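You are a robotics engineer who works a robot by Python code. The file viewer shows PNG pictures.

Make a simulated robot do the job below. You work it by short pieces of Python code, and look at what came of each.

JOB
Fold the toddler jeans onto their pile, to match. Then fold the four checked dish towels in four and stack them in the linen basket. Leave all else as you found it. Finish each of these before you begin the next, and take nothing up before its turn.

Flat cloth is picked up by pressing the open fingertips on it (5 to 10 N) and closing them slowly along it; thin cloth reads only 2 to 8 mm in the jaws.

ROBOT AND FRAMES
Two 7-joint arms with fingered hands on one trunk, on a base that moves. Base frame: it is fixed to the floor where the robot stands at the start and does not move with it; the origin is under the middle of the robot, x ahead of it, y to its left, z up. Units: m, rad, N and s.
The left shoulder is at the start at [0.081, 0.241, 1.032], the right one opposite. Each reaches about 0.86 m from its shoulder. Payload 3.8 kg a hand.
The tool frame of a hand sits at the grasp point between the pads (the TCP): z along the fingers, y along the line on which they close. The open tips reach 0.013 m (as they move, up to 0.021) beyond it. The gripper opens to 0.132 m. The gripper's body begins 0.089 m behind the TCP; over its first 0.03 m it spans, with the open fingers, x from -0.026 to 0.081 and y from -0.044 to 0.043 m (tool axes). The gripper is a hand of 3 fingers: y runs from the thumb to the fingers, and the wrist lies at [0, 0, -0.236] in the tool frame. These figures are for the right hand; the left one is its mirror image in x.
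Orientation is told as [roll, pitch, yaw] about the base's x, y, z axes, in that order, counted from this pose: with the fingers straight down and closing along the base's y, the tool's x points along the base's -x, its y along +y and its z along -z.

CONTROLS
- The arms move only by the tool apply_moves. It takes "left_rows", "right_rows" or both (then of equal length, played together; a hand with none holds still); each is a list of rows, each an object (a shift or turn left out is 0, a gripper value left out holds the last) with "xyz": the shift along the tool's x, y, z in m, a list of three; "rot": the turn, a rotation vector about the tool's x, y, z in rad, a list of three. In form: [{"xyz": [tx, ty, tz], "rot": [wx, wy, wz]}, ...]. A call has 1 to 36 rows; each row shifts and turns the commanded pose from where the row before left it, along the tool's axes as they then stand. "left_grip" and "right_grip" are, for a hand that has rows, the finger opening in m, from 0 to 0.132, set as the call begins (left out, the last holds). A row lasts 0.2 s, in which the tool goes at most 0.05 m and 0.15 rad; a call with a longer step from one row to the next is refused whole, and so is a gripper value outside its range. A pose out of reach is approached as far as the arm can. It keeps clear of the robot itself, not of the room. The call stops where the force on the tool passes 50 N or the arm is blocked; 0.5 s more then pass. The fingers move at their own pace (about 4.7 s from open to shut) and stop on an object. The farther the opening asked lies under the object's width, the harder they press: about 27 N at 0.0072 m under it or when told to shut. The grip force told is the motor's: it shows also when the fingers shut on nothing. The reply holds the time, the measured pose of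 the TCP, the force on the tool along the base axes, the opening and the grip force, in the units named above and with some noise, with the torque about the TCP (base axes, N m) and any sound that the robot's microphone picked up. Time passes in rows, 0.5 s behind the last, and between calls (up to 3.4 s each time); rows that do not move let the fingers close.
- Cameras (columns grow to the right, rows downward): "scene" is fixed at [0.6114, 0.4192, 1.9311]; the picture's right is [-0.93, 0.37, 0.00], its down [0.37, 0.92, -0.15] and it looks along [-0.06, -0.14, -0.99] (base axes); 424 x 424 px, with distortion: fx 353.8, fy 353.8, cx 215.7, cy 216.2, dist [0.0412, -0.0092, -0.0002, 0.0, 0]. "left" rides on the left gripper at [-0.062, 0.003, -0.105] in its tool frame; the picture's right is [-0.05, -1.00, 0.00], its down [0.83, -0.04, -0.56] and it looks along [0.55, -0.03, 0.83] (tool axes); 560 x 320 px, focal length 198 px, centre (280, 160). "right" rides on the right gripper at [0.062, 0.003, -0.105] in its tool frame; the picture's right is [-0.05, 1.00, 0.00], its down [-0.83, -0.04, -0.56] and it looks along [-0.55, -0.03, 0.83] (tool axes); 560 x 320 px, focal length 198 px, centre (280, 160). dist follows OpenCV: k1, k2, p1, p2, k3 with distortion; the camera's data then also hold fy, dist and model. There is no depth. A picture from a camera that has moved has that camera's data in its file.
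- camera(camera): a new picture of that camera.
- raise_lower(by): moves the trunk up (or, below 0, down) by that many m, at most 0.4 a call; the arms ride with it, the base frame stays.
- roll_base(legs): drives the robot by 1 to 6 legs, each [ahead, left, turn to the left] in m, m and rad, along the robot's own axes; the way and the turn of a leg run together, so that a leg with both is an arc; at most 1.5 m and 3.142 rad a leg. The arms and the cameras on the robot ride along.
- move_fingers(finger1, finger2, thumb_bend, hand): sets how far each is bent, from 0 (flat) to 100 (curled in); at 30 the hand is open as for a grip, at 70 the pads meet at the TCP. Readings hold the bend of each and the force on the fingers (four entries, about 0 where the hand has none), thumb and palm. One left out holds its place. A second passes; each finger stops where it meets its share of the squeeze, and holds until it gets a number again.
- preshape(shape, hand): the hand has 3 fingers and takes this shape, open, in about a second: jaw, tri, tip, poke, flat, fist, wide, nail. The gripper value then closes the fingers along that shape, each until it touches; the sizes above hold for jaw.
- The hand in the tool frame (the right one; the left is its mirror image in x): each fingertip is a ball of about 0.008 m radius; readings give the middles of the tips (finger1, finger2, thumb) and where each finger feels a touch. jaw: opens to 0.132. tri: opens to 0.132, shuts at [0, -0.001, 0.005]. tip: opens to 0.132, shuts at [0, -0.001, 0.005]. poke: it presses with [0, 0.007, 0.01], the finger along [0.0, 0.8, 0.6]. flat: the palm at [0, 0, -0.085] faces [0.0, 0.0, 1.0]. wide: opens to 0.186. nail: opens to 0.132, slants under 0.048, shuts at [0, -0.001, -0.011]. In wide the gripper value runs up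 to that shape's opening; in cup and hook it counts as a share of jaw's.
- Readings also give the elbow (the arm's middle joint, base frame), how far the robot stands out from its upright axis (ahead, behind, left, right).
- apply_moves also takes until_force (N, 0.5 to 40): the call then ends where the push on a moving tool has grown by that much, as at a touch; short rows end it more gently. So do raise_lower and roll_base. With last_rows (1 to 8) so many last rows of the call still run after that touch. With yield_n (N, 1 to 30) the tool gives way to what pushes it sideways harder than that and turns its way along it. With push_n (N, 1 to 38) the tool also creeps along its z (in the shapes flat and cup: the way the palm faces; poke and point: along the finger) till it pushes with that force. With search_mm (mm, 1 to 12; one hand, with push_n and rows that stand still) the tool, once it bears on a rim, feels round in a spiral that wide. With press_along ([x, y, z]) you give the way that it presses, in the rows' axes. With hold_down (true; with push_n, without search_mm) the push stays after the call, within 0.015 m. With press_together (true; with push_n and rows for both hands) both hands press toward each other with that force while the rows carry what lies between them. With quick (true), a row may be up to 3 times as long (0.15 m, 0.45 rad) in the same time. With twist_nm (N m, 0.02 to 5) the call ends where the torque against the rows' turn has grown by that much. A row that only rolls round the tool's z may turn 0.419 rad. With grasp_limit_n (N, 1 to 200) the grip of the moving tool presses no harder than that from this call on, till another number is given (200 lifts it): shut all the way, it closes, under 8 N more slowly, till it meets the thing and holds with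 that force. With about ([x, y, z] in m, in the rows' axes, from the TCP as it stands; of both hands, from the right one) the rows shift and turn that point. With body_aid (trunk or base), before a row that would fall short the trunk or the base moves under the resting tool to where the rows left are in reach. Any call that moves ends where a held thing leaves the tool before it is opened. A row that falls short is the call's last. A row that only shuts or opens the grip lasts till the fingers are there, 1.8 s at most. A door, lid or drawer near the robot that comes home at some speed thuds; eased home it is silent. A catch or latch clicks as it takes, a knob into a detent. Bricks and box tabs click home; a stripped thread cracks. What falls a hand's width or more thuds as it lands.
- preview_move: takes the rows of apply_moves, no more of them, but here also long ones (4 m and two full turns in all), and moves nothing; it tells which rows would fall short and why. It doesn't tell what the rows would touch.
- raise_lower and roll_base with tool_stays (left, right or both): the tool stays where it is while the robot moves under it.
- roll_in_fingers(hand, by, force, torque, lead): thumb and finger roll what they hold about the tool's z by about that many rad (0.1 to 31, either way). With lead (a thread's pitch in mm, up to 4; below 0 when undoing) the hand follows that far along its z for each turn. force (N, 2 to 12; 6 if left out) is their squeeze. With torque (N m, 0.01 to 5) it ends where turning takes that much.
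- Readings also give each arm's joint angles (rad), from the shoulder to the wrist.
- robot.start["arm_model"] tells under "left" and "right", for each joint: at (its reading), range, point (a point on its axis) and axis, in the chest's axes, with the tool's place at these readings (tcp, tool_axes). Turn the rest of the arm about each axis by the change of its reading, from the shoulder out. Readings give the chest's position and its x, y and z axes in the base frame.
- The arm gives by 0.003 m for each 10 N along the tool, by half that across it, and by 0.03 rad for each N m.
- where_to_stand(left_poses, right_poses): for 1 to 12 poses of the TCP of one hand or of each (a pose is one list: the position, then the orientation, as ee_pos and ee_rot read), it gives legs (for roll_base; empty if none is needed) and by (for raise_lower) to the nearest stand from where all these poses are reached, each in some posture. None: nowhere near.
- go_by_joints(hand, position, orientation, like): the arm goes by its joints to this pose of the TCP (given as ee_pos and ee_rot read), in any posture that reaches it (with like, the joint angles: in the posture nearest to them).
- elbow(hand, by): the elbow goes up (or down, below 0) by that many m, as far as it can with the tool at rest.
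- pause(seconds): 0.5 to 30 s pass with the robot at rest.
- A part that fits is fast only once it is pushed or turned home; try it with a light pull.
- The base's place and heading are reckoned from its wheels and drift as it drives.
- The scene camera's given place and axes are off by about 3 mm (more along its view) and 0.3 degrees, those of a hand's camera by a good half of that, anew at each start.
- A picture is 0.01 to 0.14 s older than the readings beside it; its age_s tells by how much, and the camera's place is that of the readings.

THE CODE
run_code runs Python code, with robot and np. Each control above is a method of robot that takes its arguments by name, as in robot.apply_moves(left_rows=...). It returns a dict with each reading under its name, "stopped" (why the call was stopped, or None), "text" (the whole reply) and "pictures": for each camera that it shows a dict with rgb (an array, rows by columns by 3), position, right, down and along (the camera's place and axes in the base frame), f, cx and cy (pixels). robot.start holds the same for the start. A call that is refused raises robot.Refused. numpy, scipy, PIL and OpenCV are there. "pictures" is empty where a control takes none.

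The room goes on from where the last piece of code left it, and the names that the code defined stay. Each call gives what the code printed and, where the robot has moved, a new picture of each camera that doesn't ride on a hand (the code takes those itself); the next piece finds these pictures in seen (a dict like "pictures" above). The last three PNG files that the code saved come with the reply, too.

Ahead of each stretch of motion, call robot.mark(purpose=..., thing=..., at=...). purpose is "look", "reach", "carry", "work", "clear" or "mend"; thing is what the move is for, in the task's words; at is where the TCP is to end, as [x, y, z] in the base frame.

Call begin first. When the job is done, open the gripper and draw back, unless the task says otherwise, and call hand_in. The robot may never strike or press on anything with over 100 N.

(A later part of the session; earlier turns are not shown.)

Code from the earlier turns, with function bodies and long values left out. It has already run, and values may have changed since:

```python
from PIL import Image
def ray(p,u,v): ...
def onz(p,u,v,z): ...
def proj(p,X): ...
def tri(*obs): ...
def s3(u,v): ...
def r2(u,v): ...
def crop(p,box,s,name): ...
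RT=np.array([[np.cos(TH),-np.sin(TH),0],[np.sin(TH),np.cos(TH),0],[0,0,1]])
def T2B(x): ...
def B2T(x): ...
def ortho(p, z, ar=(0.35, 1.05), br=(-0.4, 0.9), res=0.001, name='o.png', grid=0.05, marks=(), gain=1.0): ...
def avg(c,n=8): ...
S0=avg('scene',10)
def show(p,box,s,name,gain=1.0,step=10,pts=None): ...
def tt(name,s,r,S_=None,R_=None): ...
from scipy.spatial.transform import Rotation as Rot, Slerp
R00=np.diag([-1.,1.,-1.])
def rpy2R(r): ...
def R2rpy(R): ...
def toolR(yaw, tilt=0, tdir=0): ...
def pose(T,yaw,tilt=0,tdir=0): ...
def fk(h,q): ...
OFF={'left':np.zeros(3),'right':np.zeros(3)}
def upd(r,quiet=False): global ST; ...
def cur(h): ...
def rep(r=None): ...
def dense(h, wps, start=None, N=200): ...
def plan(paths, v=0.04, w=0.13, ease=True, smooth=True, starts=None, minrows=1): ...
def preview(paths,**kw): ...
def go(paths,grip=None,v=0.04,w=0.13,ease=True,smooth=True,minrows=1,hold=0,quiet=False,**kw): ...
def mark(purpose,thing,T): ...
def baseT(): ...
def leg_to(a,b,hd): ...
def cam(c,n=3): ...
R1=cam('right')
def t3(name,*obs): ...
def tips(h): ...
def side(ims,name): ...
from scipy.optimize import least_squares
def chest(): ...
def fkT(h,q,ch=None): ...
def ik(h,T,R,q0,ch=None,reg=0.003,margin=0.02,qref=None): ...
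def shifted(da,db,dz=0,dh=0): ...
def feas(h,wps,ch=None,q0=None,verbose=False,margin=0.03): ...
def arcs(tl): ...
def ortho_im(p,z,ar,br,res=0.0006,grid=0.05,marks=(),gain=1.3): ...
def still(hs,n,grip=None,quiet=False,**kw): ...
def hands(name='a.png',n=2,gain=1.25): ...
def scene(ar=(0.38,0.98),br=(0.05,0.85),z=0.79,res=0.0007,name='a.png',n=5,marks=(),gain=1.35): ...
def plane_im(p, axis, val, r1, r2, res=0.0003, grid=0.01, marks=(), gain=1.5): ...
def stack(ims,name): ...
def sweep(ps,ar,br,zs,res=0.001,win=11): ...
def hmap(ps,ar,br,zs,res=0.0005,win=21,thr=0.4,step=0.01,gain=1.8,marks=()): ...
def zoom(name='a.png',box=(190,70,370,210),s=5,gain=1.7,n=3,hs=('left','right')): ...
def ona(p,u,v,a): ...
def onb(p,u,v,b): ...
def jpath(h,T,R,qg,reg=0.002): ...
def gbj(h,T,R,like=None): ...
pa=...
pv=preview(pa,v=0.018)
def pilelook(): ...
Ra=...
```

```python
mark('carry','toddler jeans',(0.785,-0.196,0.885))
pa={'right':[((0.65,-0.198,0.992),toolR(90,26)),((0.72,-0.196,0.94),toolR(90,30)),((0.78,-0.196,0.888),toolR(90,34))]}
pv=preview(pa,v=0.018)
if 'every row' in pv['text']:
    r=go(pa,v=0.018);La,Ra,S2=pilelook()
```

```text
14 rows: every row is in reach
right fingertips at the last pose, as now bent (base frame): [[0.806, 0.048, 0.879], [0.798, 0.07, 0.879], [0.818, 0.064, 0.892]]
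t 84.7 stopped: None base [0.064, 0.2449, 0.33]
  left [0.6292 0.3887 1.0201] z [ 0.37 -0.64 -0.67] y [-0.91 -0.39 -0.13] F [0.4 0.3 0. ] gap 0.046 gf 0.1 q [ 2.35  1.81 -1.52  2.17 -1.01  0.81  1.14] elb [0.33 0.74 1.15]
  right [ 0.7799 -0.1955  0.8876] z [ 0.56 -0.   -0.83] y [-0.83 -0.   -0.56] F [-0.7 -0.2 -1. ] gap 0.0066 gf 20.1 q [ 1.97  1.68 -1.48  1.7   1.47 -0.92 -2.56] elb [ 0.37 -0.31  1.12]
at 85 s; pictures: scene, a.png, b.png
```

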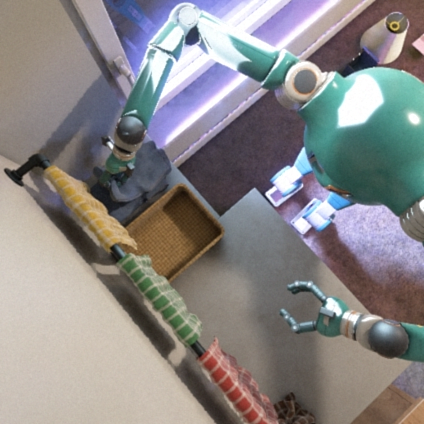

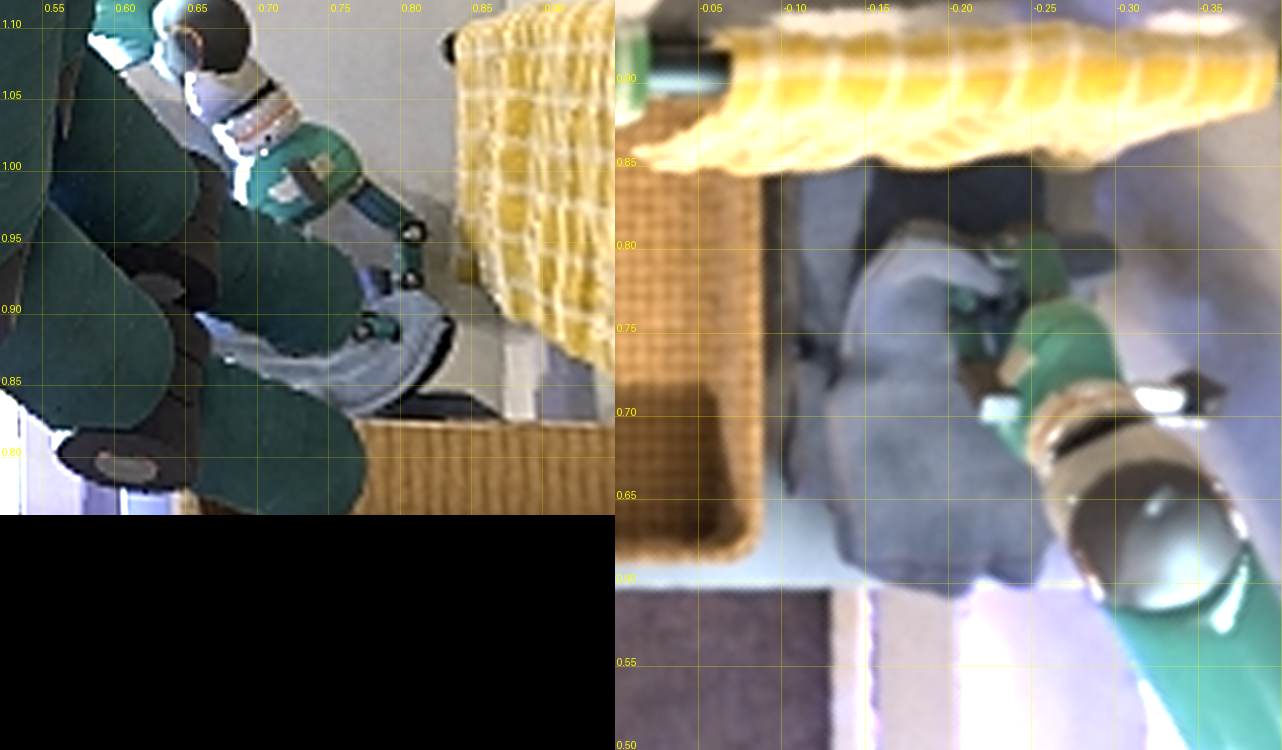

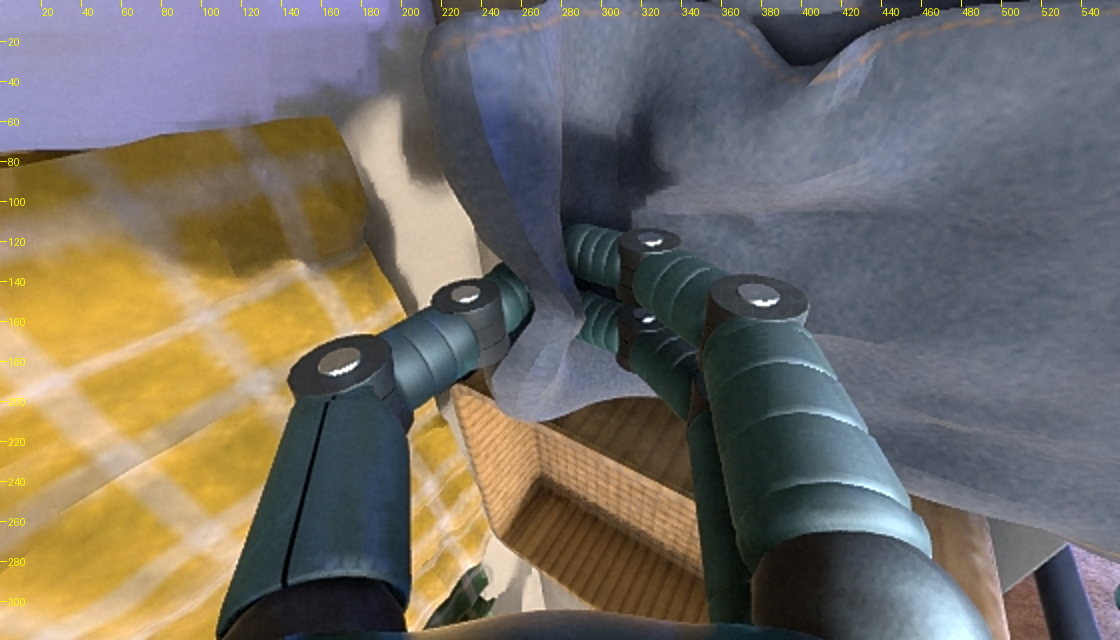

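```python
mark('carry','toddler jeans',(0.818,-0.192,0.878))
pa={'right':[((0.819,-0.191,0.877),toolR(90,40))]}
r=go(pa,v=0.012);La,Ra,S2=pilelook()
```

```text
t 86.8 stopped: None base [0.064, 0.2449, 0.33]
  left [0.629  0.3887 1.0202] z [ 0.37 -0.64 -0.67] y [-0.91 -0.39 -0.13] F [0.3 0.3 0. ] gap 0.046 gf 0.2 q [ 2.35  1.81 -1.52  2.17 -1.01  0.81  1.14] elb [0.33 0.74 1.15]
  right [ 0.819  -0.1907  0.8769] z [ 0.64  0.   -0.77] y [-0.77  0.   -0.64] F [-0.5 -0.2 -1. ] gap 0.0066 gf 20.0 q [ 1.92  1.6  -1.48  1.63  1.36 -0.79 -2.5 ] elb [ 0.39 -0.3   1.1 ]
at 87 s; pictures: scene, a.png, b.png
```

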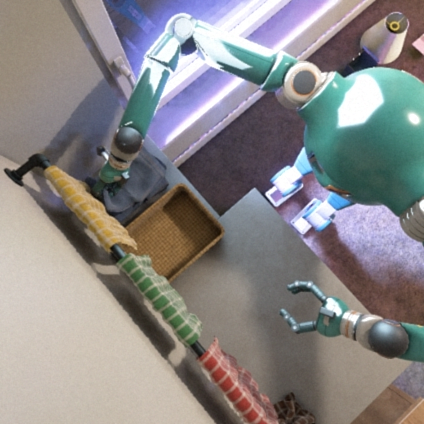

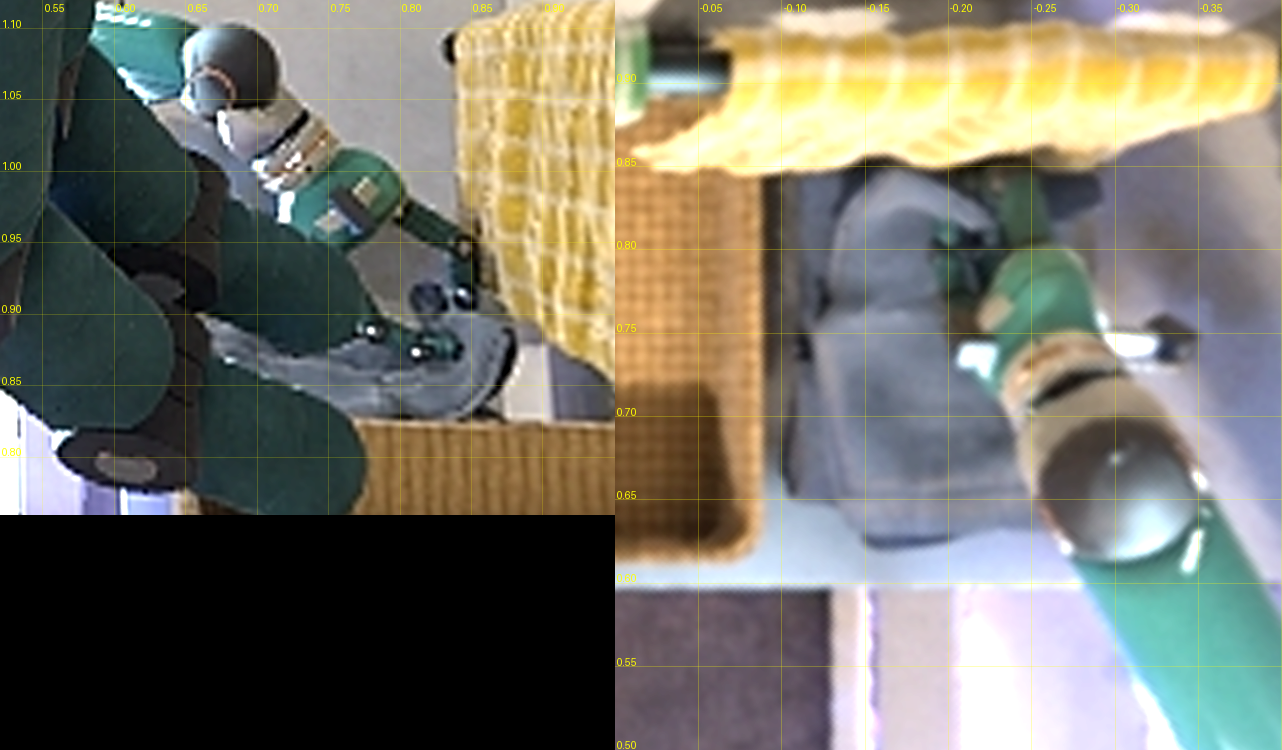

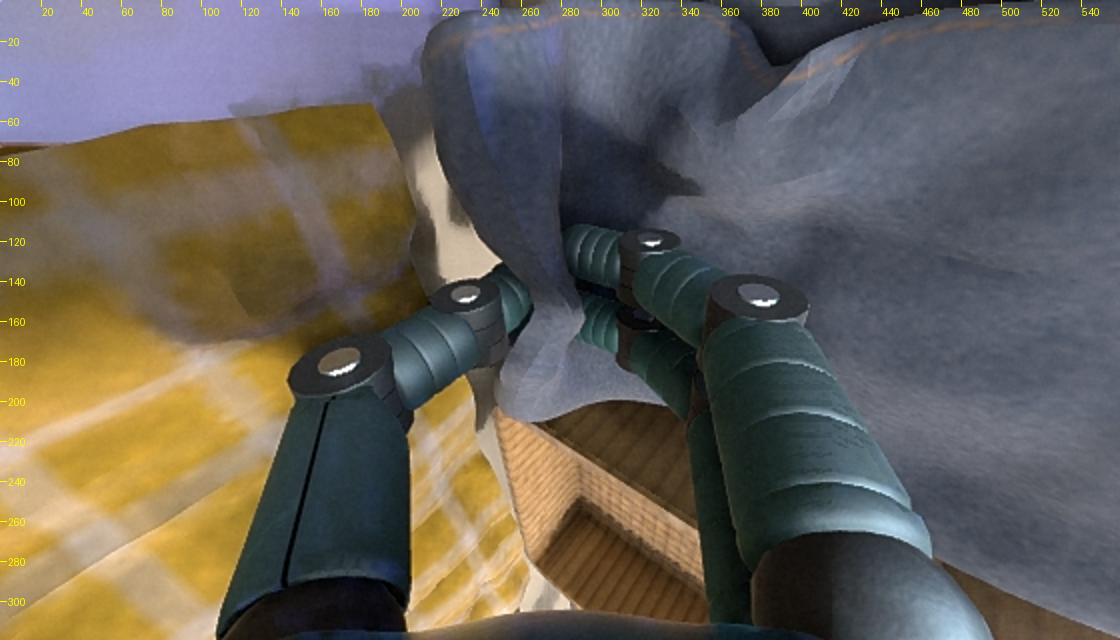

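```python
mark('clear','toddler jeans',(0.818,-0.192,0.878))
r=still(['right'],6,grip={'right':0.036});La,Ra,S2=pilelook();print(tips('right'))
```

```text
t 88.8 stopped: None base [0.064, 0.2449, 0.33]
  left [0.6291 0.3888 1.0201] z [ 0.37 -0.64 -0.67] y [-0.91 -0.39 -0.13] F [ 0.3  0.3 -0.1] gap 0.046 gf 0.0 q [ 2.35  1.81 -1.52  2.17 -1.01  0.81  1.14] elb [0.33 0.74 1.15]
  right [ 0.8189 -0.1907  0.8771] z [ 0.64 -0.   -0.76] y [-0.76  0.   -0.64] F [ 0.   0.  -0.4] gap 0.0381 gf 0.0 q [ 1.92  1.61 -1.48  1.63  1.36 -0.79 -2.5 ] elb [ 0.39 -0.3   1.1 ]
[[ 0.8027 -0.2022  0.8565]
 [ 0.8029 -0.1787  0.8566]
 [ 0.8428 -0.1911  0.8916]]
at 89 s; pictures: scene, a.png, b.png
```

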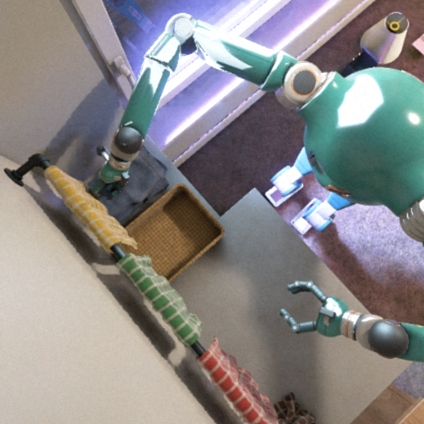

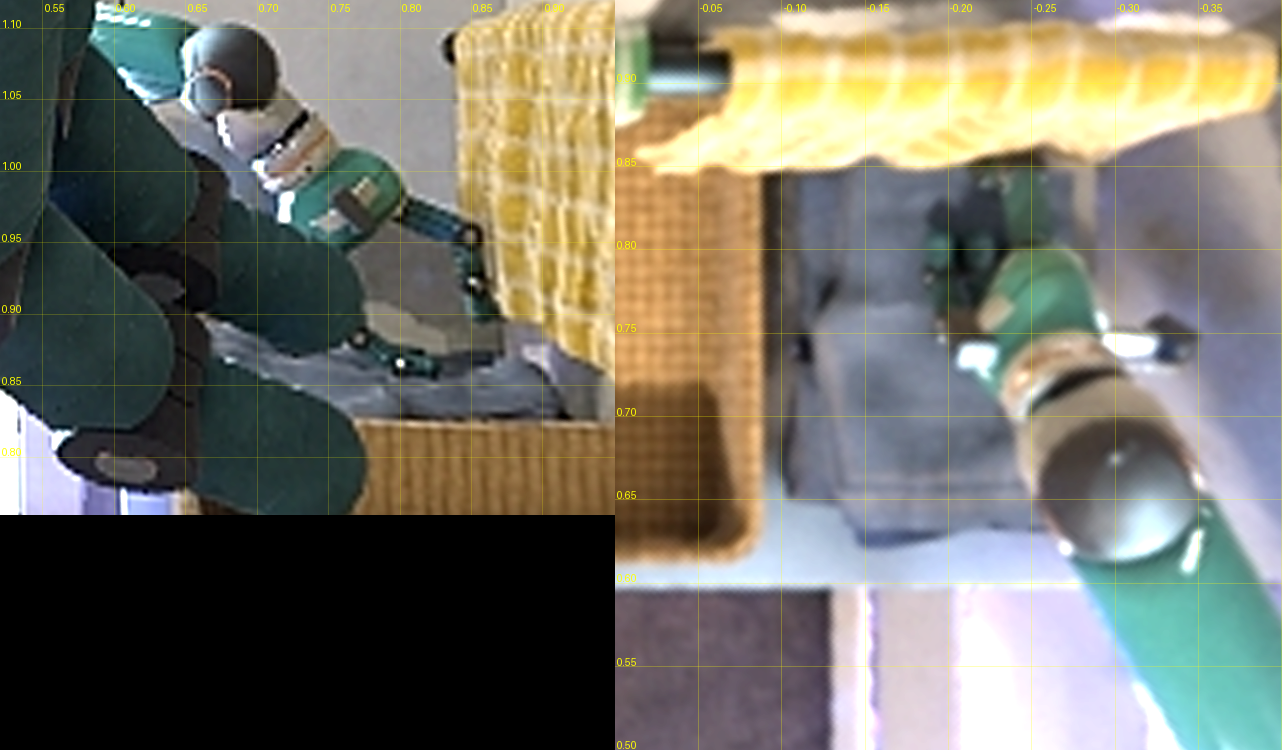

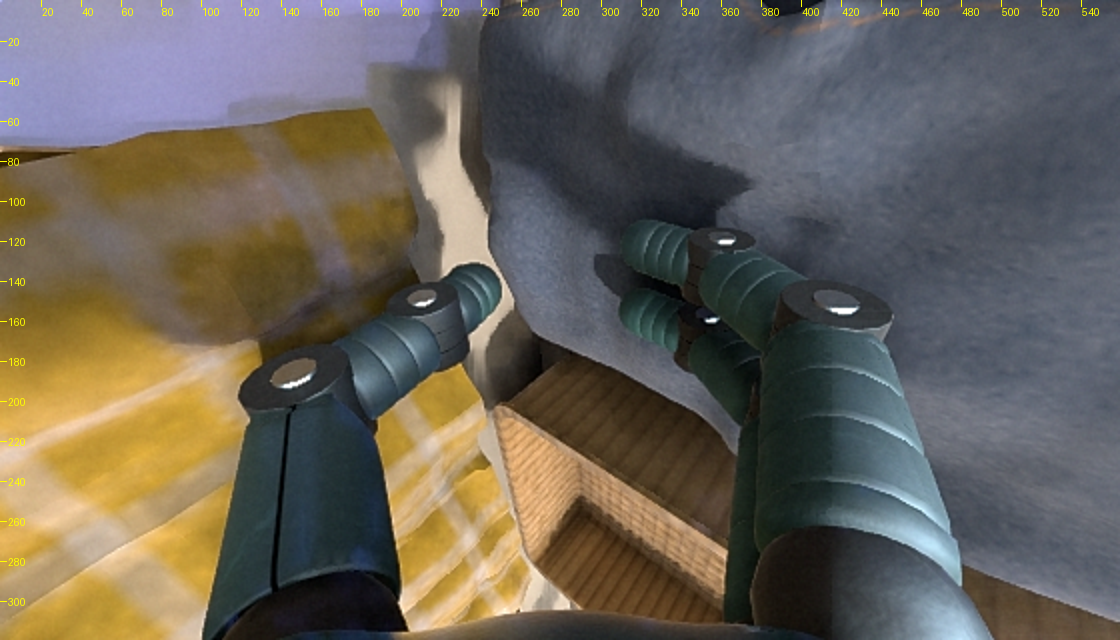

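```python
mark('clear','toddler jeans',(0.68,-0.17,1.03))
r=go({'right':[((0.805,-0.191,0.90),toolR(90,40)),((0.68,-0.17,1.03),toolR(90,35))]},v=0.035)
S3=avg('scene',10);Ra=cam('right',4);La=cam('left',4)
side([ortho_im(S0,0.815,(0.55,0.95),(-0.36,-0.05),0.0006,gain=1.5),ortho_im(S3,0.85,(0.55,0.95),(-0.36,-0.05),0.0006,gain=1.5)],'a.png')
side([ortho_im(Ra,0.85,(0.55,0.95),(-0.36,-0.05),0.0006,gain=1.5),plane_im(La,'b',-0.13,(0.55,0.95),(0.76,1.0),0.0006,grid=0.05,gain=1.5)],'b.png')
```

```text
t 91.0 stopped: None base [0.064, 0.2449, 0.33]
  left [0.6292 0.3888 1.0201] z [ 0.37 -0.64 -0.67] y [-0.91 -0.39 -0.13] F [0.1 0.2 0.2] gap 0.046 gf 0.0 q [ 2.35  1.81 -1.52  2.17 -1.01  0.81  1.14] elb [0.33 0.74 1.15]
  right [ 0.6802 -0.1712  1.0307] z [ 0.57  0.   -0.82] y [-0.82 -0.   -0.57] F [-0.2  0.2 -0.1] gap 0.0381 gf 0.1 q [ 2.14  1.91 -1.23  1.98  1.63 -1.31 -2.52] elb [ 0.3  -0.33  1.14]
at 91 s; pictures: scene, a.png, b.png
```

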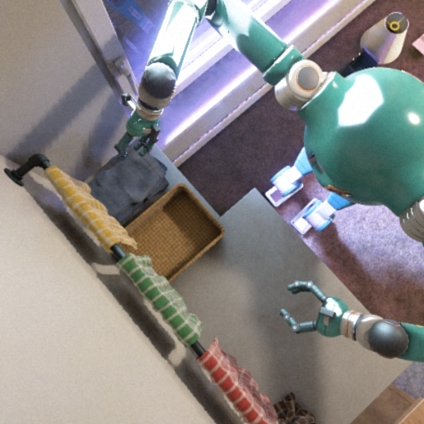

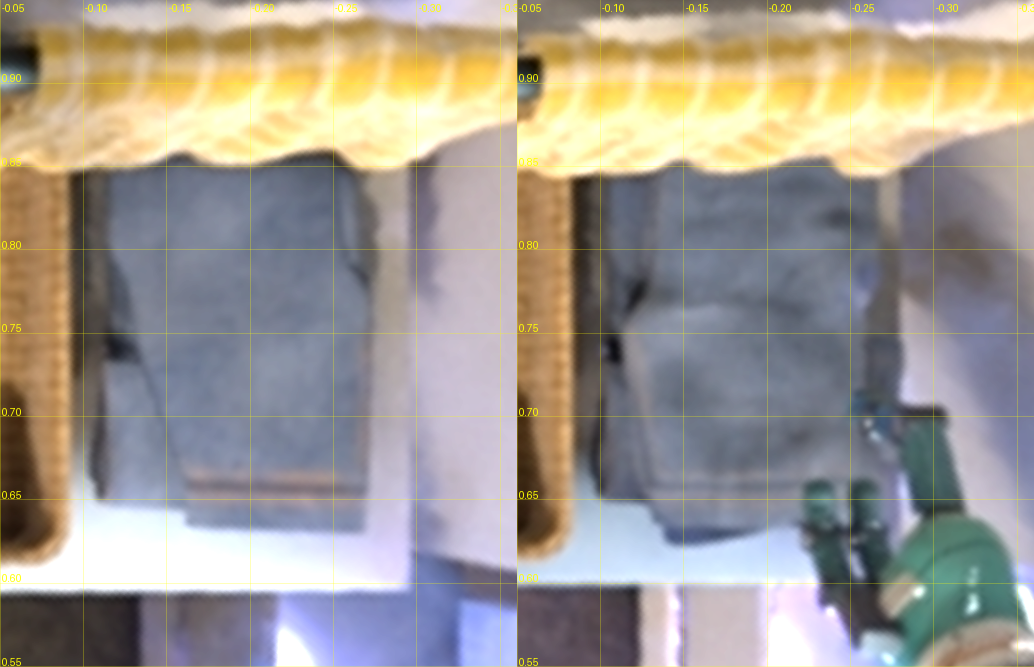

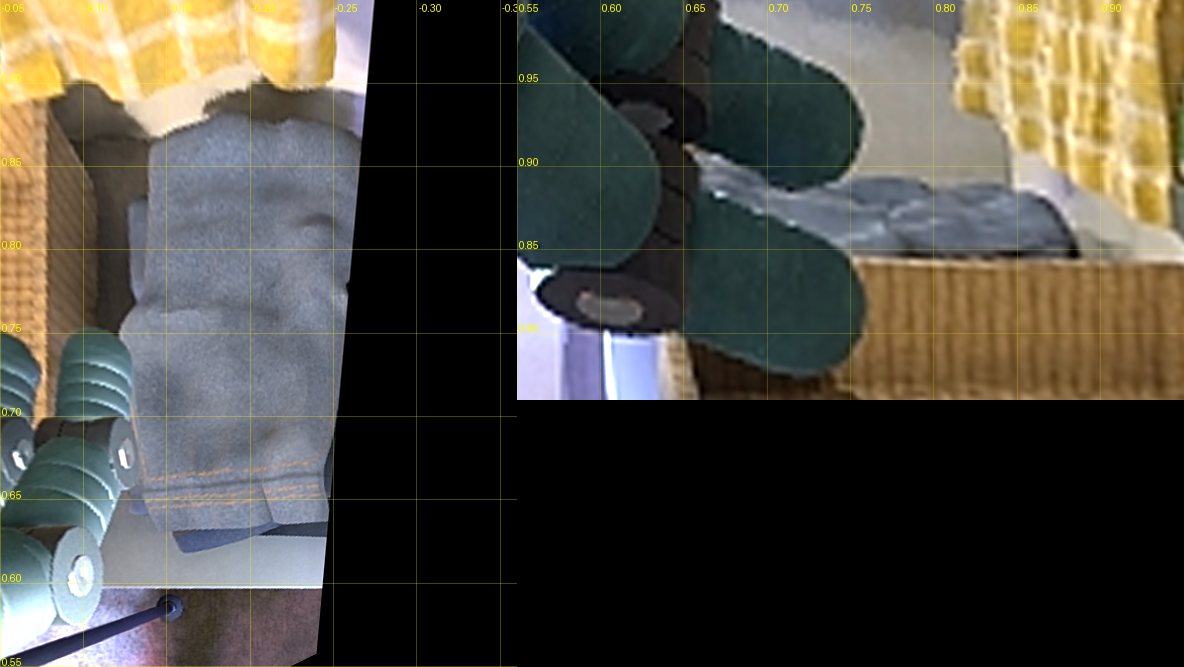

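```python
La=cam('left',8);Ra=cam('right',8)
def upright(p,box,s,gain=1.5):
    im=Image.fromarray(np.clip(p['rgb']*float(gain),0,255).astype(np.uint8)).crop(box);return im.resize((im.width*s,im.height*s),Image.BICUBIC)
show(La,(0,0,560,320),2,'a.png',1.4,step=20);show(Ra,(0,0,560,320),2,'b.png',1.4,step=20)
stack([plane_im(R1,'a',0.85,(-0.3,0.62),(0.84,1.12),0.0007,grid=0.05,gain=1.4),plane_im(La,'a',0.85,(-0.3,0.62),(0.84,1.12),0.0007,grid=0.05,gain=1.4),plane_im(Ra,'a',0.85,(-0.3,0.62),(0.84,1.12),0.0007,grid=0.05,gain=1.4)],'c.png')
```

```text
at 91 s; pictures: a.png, b.png, c.png
```

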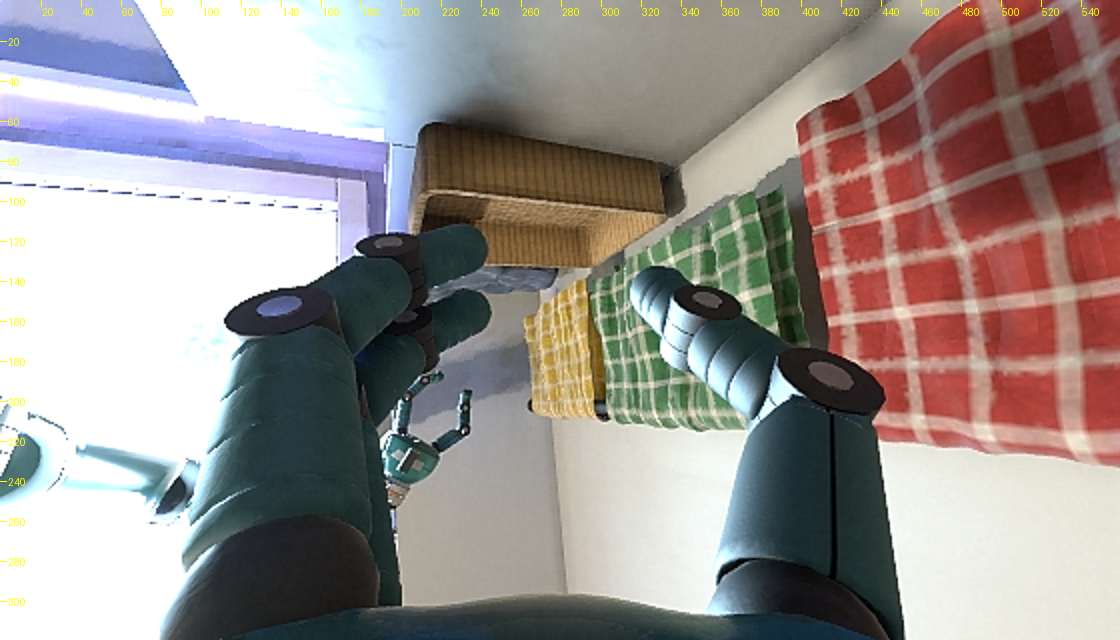

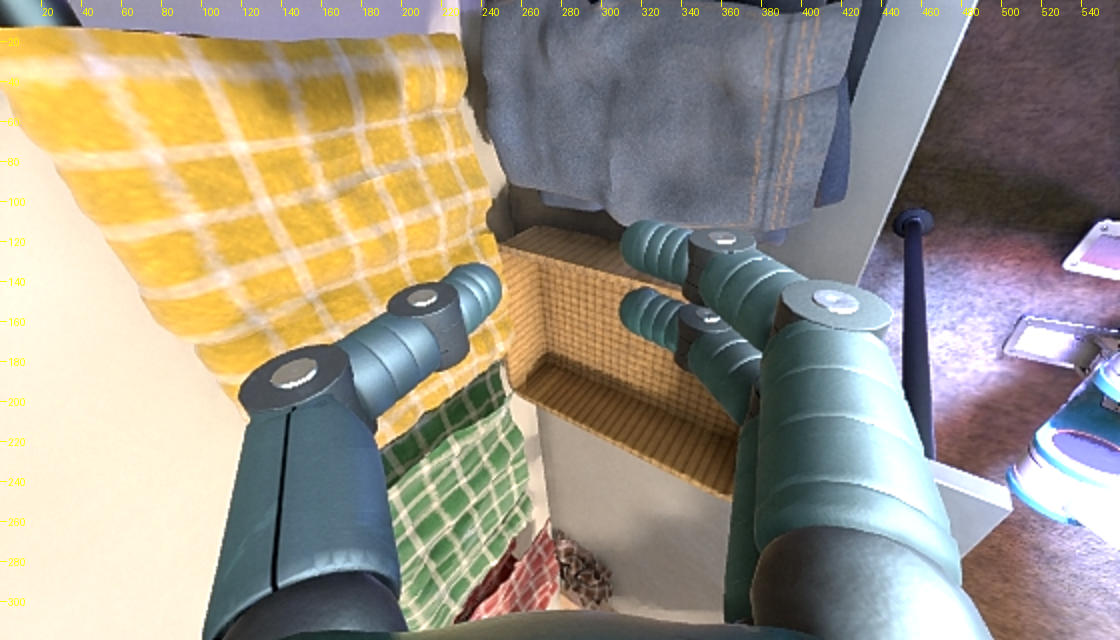

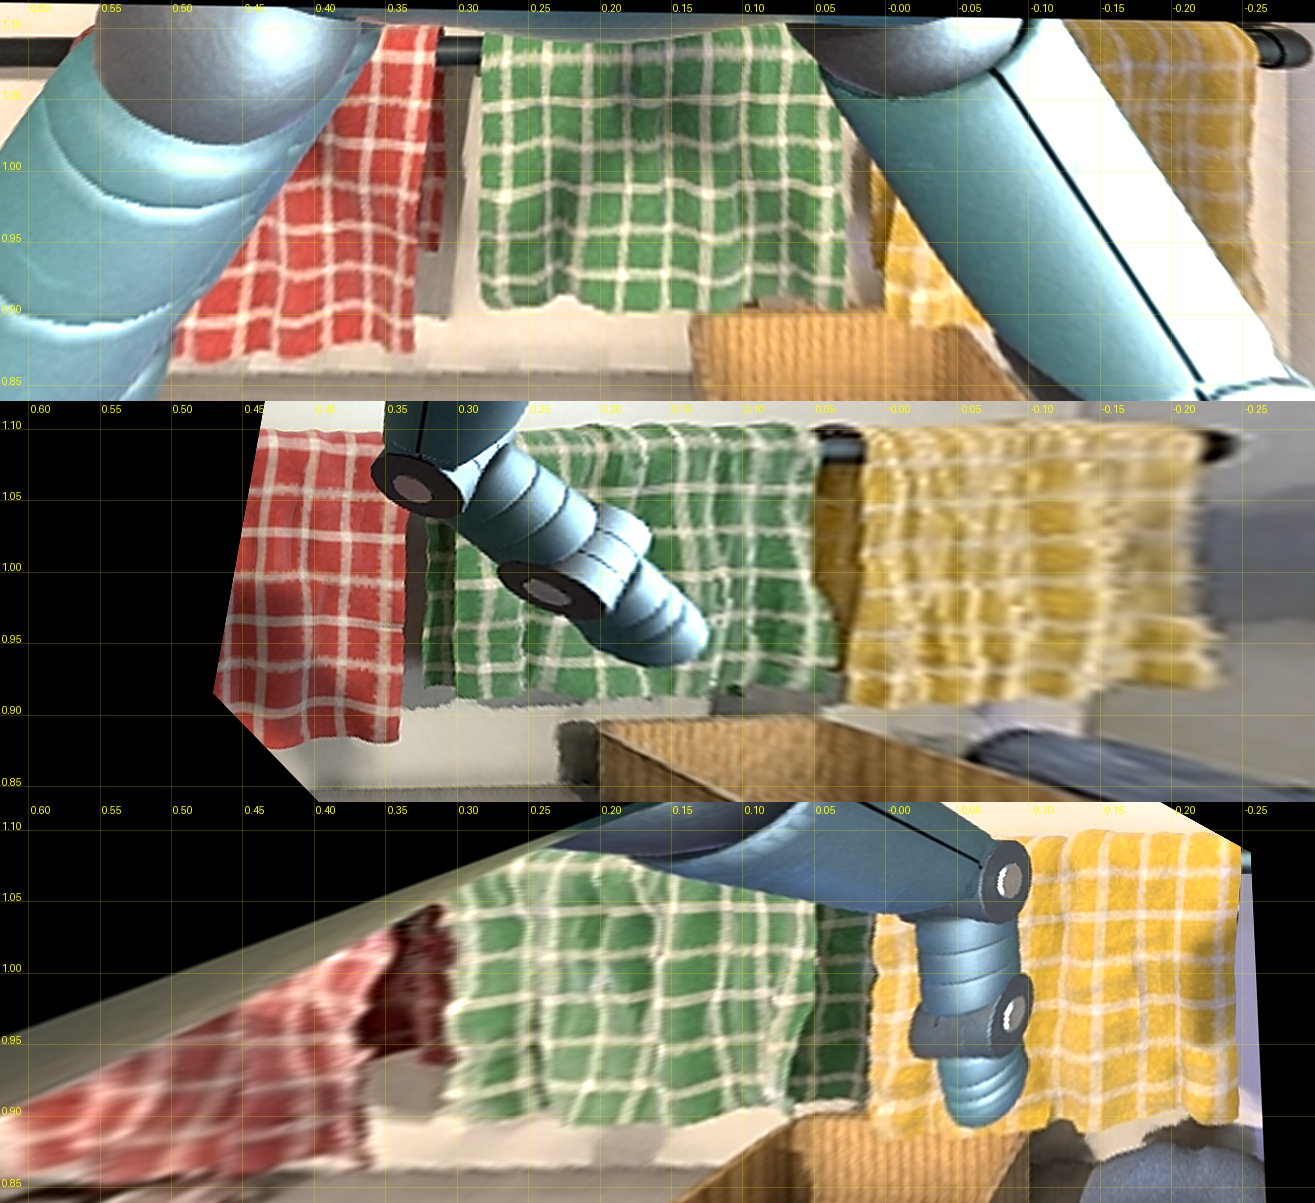

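```python
RAIL=np.array([0.865,1.08])
def toolR2(yaw,fwd,lean=0):
    # fwd: fingers lean toward +a ; lean: fingers lean toward +b (deg)
    return RT@Rot.from_euler('x',lean,degrees=True).as_matrix()@Rot.from_euler('y',-fwd,degrees=True).as_matrix()@Rot.from_euler('z',yaw,degrees=True).as_matrix()@R00
print((RT.T@toolR2(0,30,-12))[:,2])
def seq(bl,br,th=25,bc=0.31):
    L=[((0.865,bl,1.085),toolR(90,th)),((0.84,bl,1.14),toolR(90,th)),((0.68,bl,1.14),toolR(90,30)),((0.775,bc+0.095,0.97),toolR(90,25)),((0.60,bc+0.095,0.81),toolR(90,25)),
       ((0.745,bc,0.80),toolR(0,0)),((0.76,bc-0.1,1.0),toolR(0,25)),((0.83,0.09,0.91),toolR2(0,33,-5)),((0.83,-0.02,0.81),toolR2(0,33,-12))]
    R=[((0.865,br,1.085),toolR(90,th)),((0.84,br,1.14),toolR(90,th)),((0.68,br,1.14),toolR(90,30)),((0.775,bc-0.095,0.97),toolR(90,25)),((0.60,bc-0.095,0.81),toolR(90,25)),
       ((0.605,bc,0.80),toolR(0,0)),((0.62,bc-0.1,1.0),toolR(0,20)),((0.69,0.09,0.91),toolR2(0,27,-5)),((0.69,-0.02,0.81),toolR2(0,27,-12))]
    return L,R
Ls,Rs=seq(0.25,0.06,20)
for da,db in [(0.07,-0.04)]:
    ch=shifted(da,db);print(da,db,feas('left',Ls,ch,verbose=True)[0],feas('right',Rs,ch,verbose=True)[0])
for th in (10,15,20,25):
    Ls,Rs=seq(0.25,0.06,th)
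    print(th,[(da,feas('left',Ls[:2],shifted(da,-0.05))[0],feas('right',Rs[:2],shifted(da,-0.05))[0]) for da in (0.04,0.07,0.10)])
```

```text
[ 0.5    -0.1801 -0.8471]
    [0.865 0.25  1.085] [ 2.66  0.76 -1.72  1.04 -1.22  1.51  0.81] 0.0 [0.57 0.44 1.24]
    [0.84 0.25 1.14] [ 2.75  0.76 -1.7   1.   -1.19  1.61  0.79] 0.0 [0.55 0.43 1.26]
    [0.68 0.25 1.14] [ 2.94  1.08 -1.59  1.86 -1.24  1.56  1.36] 0.0 [0.49 0.53 1.29]
    [0.775 0.405 0.97 ] [ 2.59  1.42 -1.81  1.96 -1.51  1.25  1.06] 0.0 [0.49 0.63 1.2 ]
    [0.6   0.405 0.81 ] [ 2.81  1.32 -2.54  2.48 -2.    0.85  1.72] 0.044 [0.49 0.61 1.23]
    [0.745 0.31  0.8  ] [ 2.36  0.98 -1.95  1.7  -1.24  1.13 -0.51] 0.0 [0.59 0.52 1.15]
    [0.76 0.21 1.  ] [ 2.76  0.88 -1.84  1.76 -1.35  1.24 -0.2 ] 0.0 [0.55 0.47 1.26]
    [0.83 0.09 0.91] [ 2.58  0.5  -1.89  1.44 -1.59  1.02 -0.01] 0.0 [0.59 0.36 1.2 ]
    [ 0.83 -0.02  0.81] [ 2.39  0.16 -1.9   1.09 -1.68  0.88  0.1 ] 0.0 [0.59 0.27 1.11]
    [0.865 0.06  1.085] [ 2.47  0.89 -1.35  1.14  1.65 -1.68 -2.34] 0.0 [ 0.58 -0.14  1.2 ]
    [0.84 0.06 1.14] [ 2.56  0.88 -1.33  1.09  1.68 -1.78 -2.35] 0.0 [ 0.57 -0.13  1.22]
    [0.68 0.06 1.14] [ 2.66  1.2  -1.22  1.93  1.79 -1.78 -1.8 ] 0.0 [ 0.51 -0.23  1.24]
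    [0.775 0.215 0.97 ] [ 2.41  0.7  -1.42  1.6   1.51 -1.51 -1.71] 0.0 [ 0.6  -0.09  1.17]
    [0.6   0.215 0.81 ] [ 2.21  0.56 -1.53  2.21  1.22 -1.56 -0.98] 0.0 [ 0.63 -0.06  1.1 ]
    [0.605 0.31  0.8  ] [ 2.1   0.34 -1.35  1.62  1.57 -1.53  0.15] 0.0 [0.62 0.   1.05]
    [0.62 0.21 1.  ] [ 2.4   0.7  -1.14  1.98  1.69 -1.77  0.25] 0.0 [ 0.6  -0.09  1.18]
    [0.69 0.09 0.91] [ 2.18  1.03 -1.3   2.22  1.36 -1.66  0.08] 0.0 [ 0.59 -0.2   1.12]
    [ 0.69 -0.02  0.81] [ 1.96  1.26 -1.48  2.36  1.06 -1.55 -0.02] 0.0 [ 0.55 -0.28  1.08]
0.07 -0.04 0.044 0.0
10 [(0.04, np.float64(0.0082), np.float64(0.0026)), (0.07, np.float64(0.0), np.float64(0.0)), (0.1, np.float64(0.0), np.float64(0.0))]
15 [(0.04, np.float64(0.0001), np.float64(0.0)), (0.07, np.float64(0.0), np.float64(0.0)), (0.1, np.float64(0.0), np.float64(0.0))]
20 [(0.04, np.float64(0.0), np.float64(0.0)), (0.07, np.float64(0.0), np.float64(0.0)), (0.1, np.float64(0.0), np.float64(0.0))]
25 [(0.04, np.float64(0.0), np.float64(0.0)), (0.07, np.float64(0.0), np.float64(0.0)), (0.1, np.float64(0.0), np.float64(0.0))]
at 91 s; pictures: none, as the robot has not moved
```

```python
mark('reach','green checked dish towel',(0.82,0.06,1.17))
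pa={'left':[((0.75,0.29,1.17),toolR(90,14))],'right':[((0.75,0.10,1.17),toolR(90,14))]}
pv=preview(pa)
if 'every row' in pv['text']:
    r=go(pa,grip={'left':0.046,'right':0.046});Lb=cam('left',4);Rb=cam('right',4)
    r=upd(robot.roll_base(legs=[[0.07,-0.04,0.0]]));print(baseT())
    Lc,Rc=hands('b.png',n=4,gain=1.1)
    S3=avg('scene',10)
    side([ortho_im(S0,0.815,(0.55,0.95),(-0.36,-0.05),0.0006,gain=1.5),ortho_im(S3,0.845,(0.55,0.95),(-0.36,-0.05),0.0006,gain=1.5)],'a.png')
```

```text
10 rows: every row is in reach
left fingertips at the last pose, as now bent (base frame): [[0.588, 0.512, 1.158], [0.596, 0.489, 1.158], [0.649, 0.52, 1.174]]
right fingertips at the last pose, as now bent (base frame): [[0.663, 0.311, 1.158], [0.655, 0.334, 1.158], [0.708, 0.339, 1.172]]
t 93.4 stopped: None base [0.0639, 0.2449, 0.33]
  left [0.7498 0.2897 1.1697] z [ 0.24 -0.   -0.97] y [-0.97  0.   -0.24] F [-0.2  0.3 -0.1] gap 0.0464 gf 0.0 q [ 2.74  0.67 -1.57  0.77 -1.21  1.83  0.7 ] elb [0.49 0.44 1.26]
  right [0.7507 0.1006 1.1695] z [ 0.24 -0.   -0.97] y [-0.97  0.01 -0.24] F [0.  0.1 0.2] gap 0.0471 gf 0.1 q [ 2.63  0.79 -1.31  0.88  1.72 -1.93 -2.44] elb [ 0.5  -0.06  1.24]
t 97.4 stopped: stopped in leg 1: the robot was blocked (the scanner: something stands in the base's way); the commanded pose is now the measured one base [0.1225, 0.2338, 0.329]
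  left [0.8019 0.2602 1.1699] z [ 0.24 -0.   -0.97] y [-0.97  0.   -0.24] F [-0.1  0.1 -0.2] gap 0.0464 gf 0.0 q [ 2.74  0.67 -1.57  0.78 -1.21  1.82  0.7 ] elb [0.54 0.41 1.26]
  right [0.8026 0.071  1.1693] z [ 0.24 -0.   -0.97] y [-0.97  0.01 -0.24] F [-0.1 -0.4 -0.3] gap 0.0471 gf 0.1 q [ 2.62  0.8  -1.31  0.88  1.72 -1.93 -2.44] elb [ 0.55 -0.1   1.24]
(np.float64(0.19194386002299954), np.float64(0.18118014405411859), np.float64(-0.0026125578789226167))
at 97 s; pictures: scene, b.png, a.png
```

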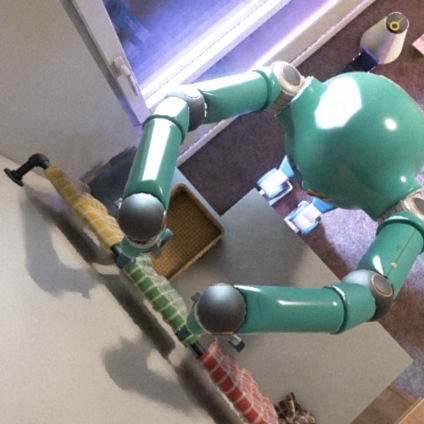

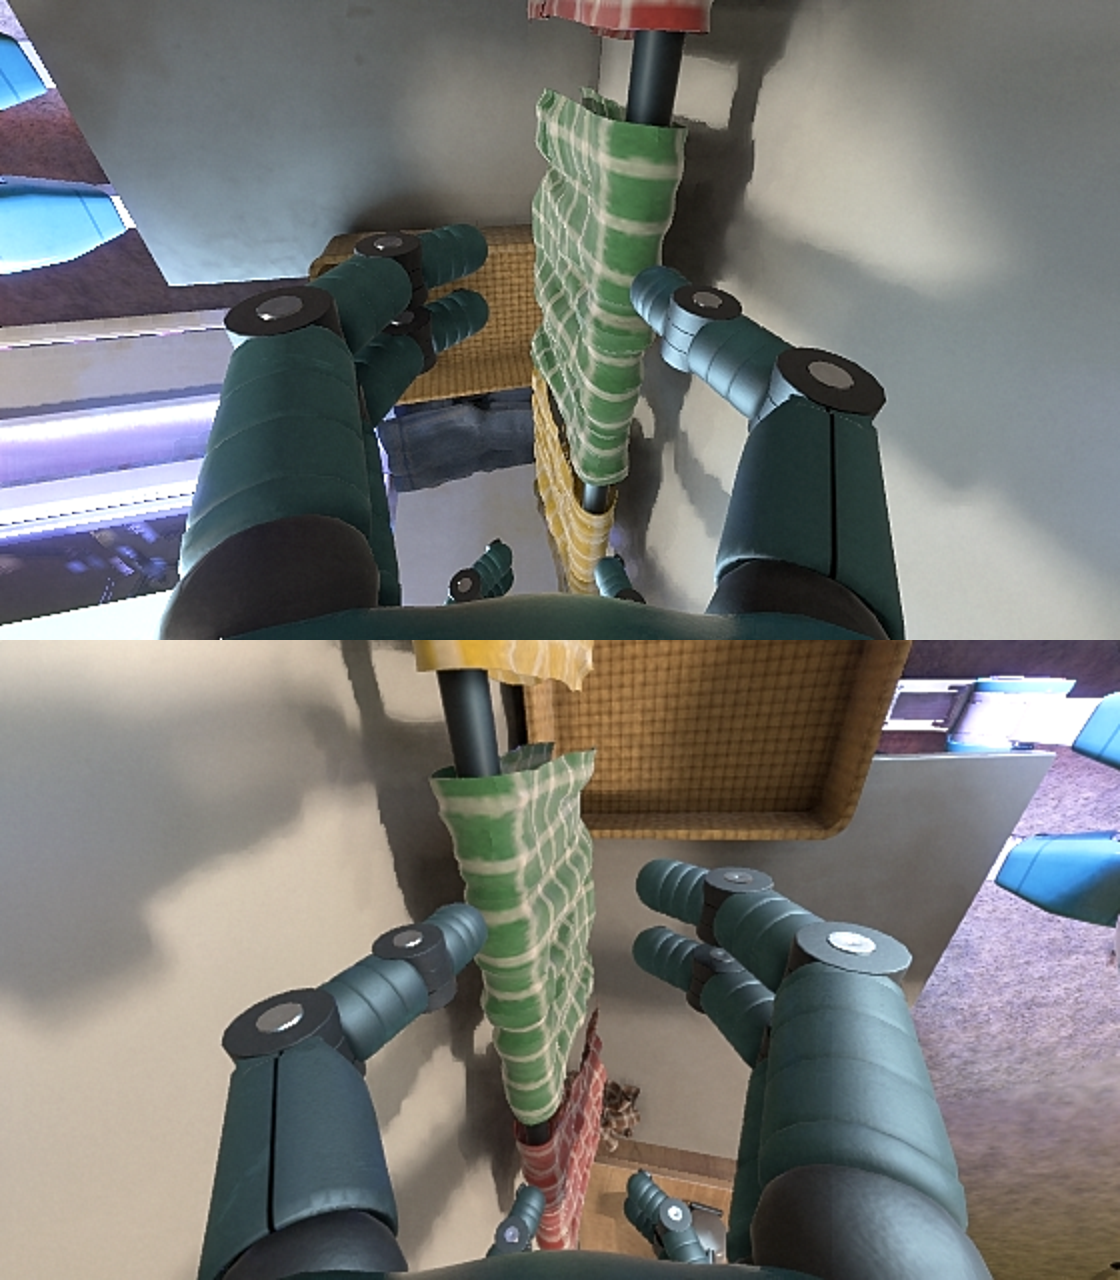

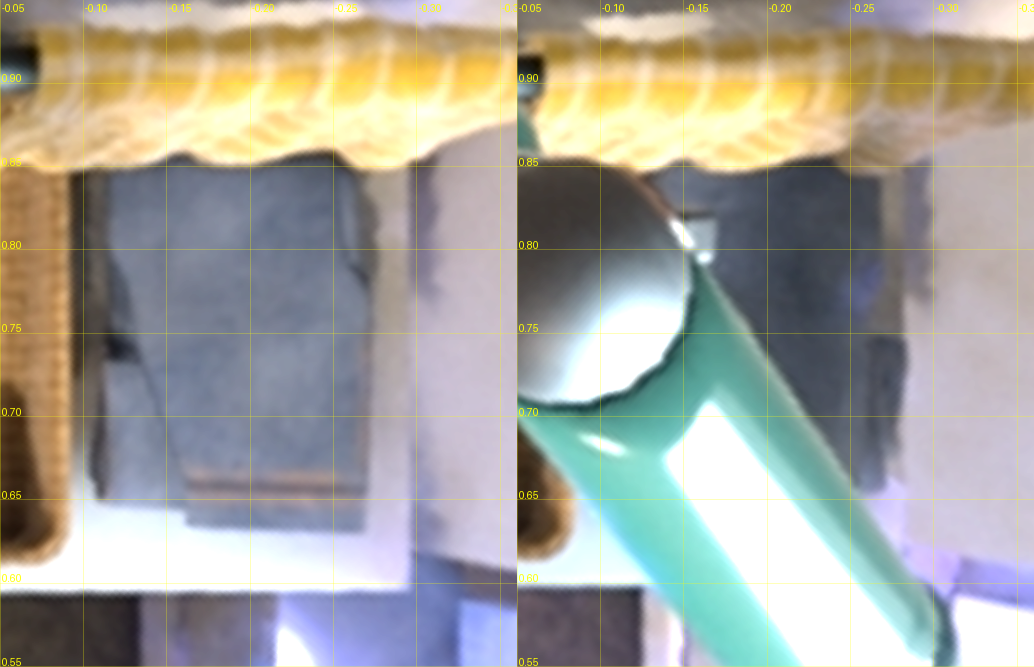

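```python
def crop_im(p,box,s,gain=1.3,step=10,pts=None):
    show(p,box,s,'/tmp/w/t.bmp',gain,step,pts);return Image.open('/tmp/w/t.bmp').copy()
def railpts(a=0.865,z=1.08,bs=(0.3,0.02)): return np.array([(a,b,z) for b in bs])
I=Image.new('RGB',(1280,1000))
I.paste(crop_im(Lb,(270,0,430,100),4,1.6,pts=railpts()),(0,0));I.paste(crop_im(Lc,(240,0,400,100),4,1.6,pts=railpts()),(640,0))
I.paste(crop_im(Rb,(130,0,290,150),4,1.4,pts=railpts()),(0,400));I.paste(crop_im(Rc,(180,0,340,150),4,1.4,pts=railpts()),(640,400));I.save('a.png')
```

```text
at 97 s; pictures: a.png
```

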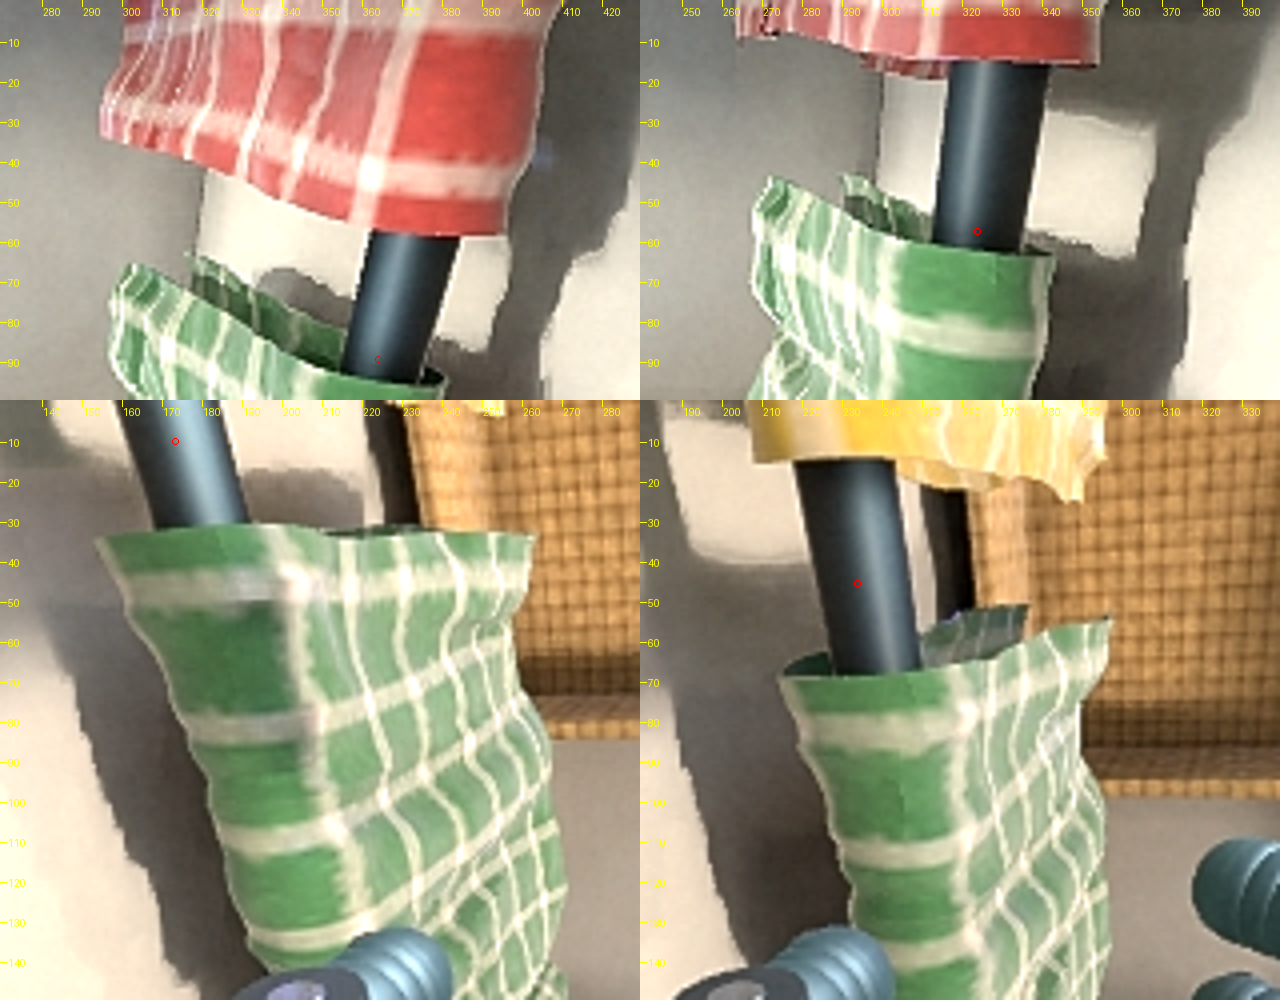

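```python
def railfit(obs,r0=None):
    # obs: (p,u,v,side) side -1 near edge, +1 far edge
    def f(x):
        out=[]
        for p,u,v,s in obs:
            o,d=ray(p,u,v);o=B2T(o)[[0,2]];d=B2T(d)[[0,2]];d/=np.linalg.norm(d);n=np.array([-d[1],d[0]])
            out.append(n@(o-x[:2])-s*(r0 or x[2]))
        return out
    s=least_squares(f,[0.865,1.08,0.01]);return s.x,np.round(s.fun,4)
print(railfit([(Lb,361.5,60,-1),(Lb,383.5,60,1),(Lb,355,90,-1),(Lb,375,90,1),(Lc,316.3,20,-1),(Lc,341.5,20,1),(Lc,313,57,-1),(Lc,335.5,57,1)]))
print(railfit([(Rb,160.5,2,1),(Rb,184.5,2,-1),(Rb,168.5,29,1),(Rb,191,29,-1),(Rc,218.5,17,1),(Rc,243,17,-1),(Rc,227,65,1),(Rc,249,65,-1)]))
t3('frontL',(Lb,302.5,65.5),(Lc,272,43.5));t3('backL',(Lb,316.5,63),(Lc,290.5,43))
t3('frontR',(Rb,263,33),(Rc,297.5,54));t3('backR',(Rb,237,32),(Rc,276.5,51))
t3('frontL',(R1,311,220),(Lc,272,43.5));t3('backL',(La,390.5,93),(Lc,290.5,43));t3('frontL',(La,375,96),(Lc,272,43.5))
t3('frontR',(Ra,255,203),(Rc,297.5,54));t3('backR',(Ra,249,181),(Rc,276.5,51))
print('top edges',onz(Lc,322,62.5,1.098)@RT,onz(Rc,238,68,1.098)@RT)
t3('topL',(Lb,363,94),(Lc,322,62.5));t3('topR',(Rb,178,31),(Rc,238,68))
```

```text
(array([0.8631, 1.0835, 0.01  ]), array([-0.0003, -0.0005,  0.0007,  0.0001, -0.0008, -0.0001,  0.0004,
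        0.0005]))
(array([0.8634, 1.0805, 0.0098]), array([-0.0004,  0.0001, -0.0002,  0.0005,  0.0001, -0.0004,  0.0005,
       -0.0001]))
frontL [0.848  0.2997 0.9284] [0.0001 0.0001]
backL [0.8875 0.2992 0.8944] [0.0002 0.0002]
frontR [0.8317 0.0437 0.9327] [0.0003 0.0003]
backR [0.8563 0.0377 0.9685] [0.0024 0.0024]
frontL [0.8556 0.2903 0.9018] [0.0078 0.0078]
backL [0.8848 0.3006 0.9053] [0.0007 0.0007]
frontL [0.8509 0.2983 0.9134] [0.0006 0.0006]
frontR [0.829  0.0468 0.9276] [0.0044 0.0044]
backR [0.8758 0.0429 0.8888] [0.0007 0.0007]
top edges [0.8555 0.2981 1.098 ] [0.8559 0.036  1.098 ]
topL [0.8618 0.2963 1.0847] [0.0001 0.0001]
topR [0.8586 0.0364 1.0913] [0.0007 0.0007]
at 97 s; pictures: none, as the robot has not moved
```

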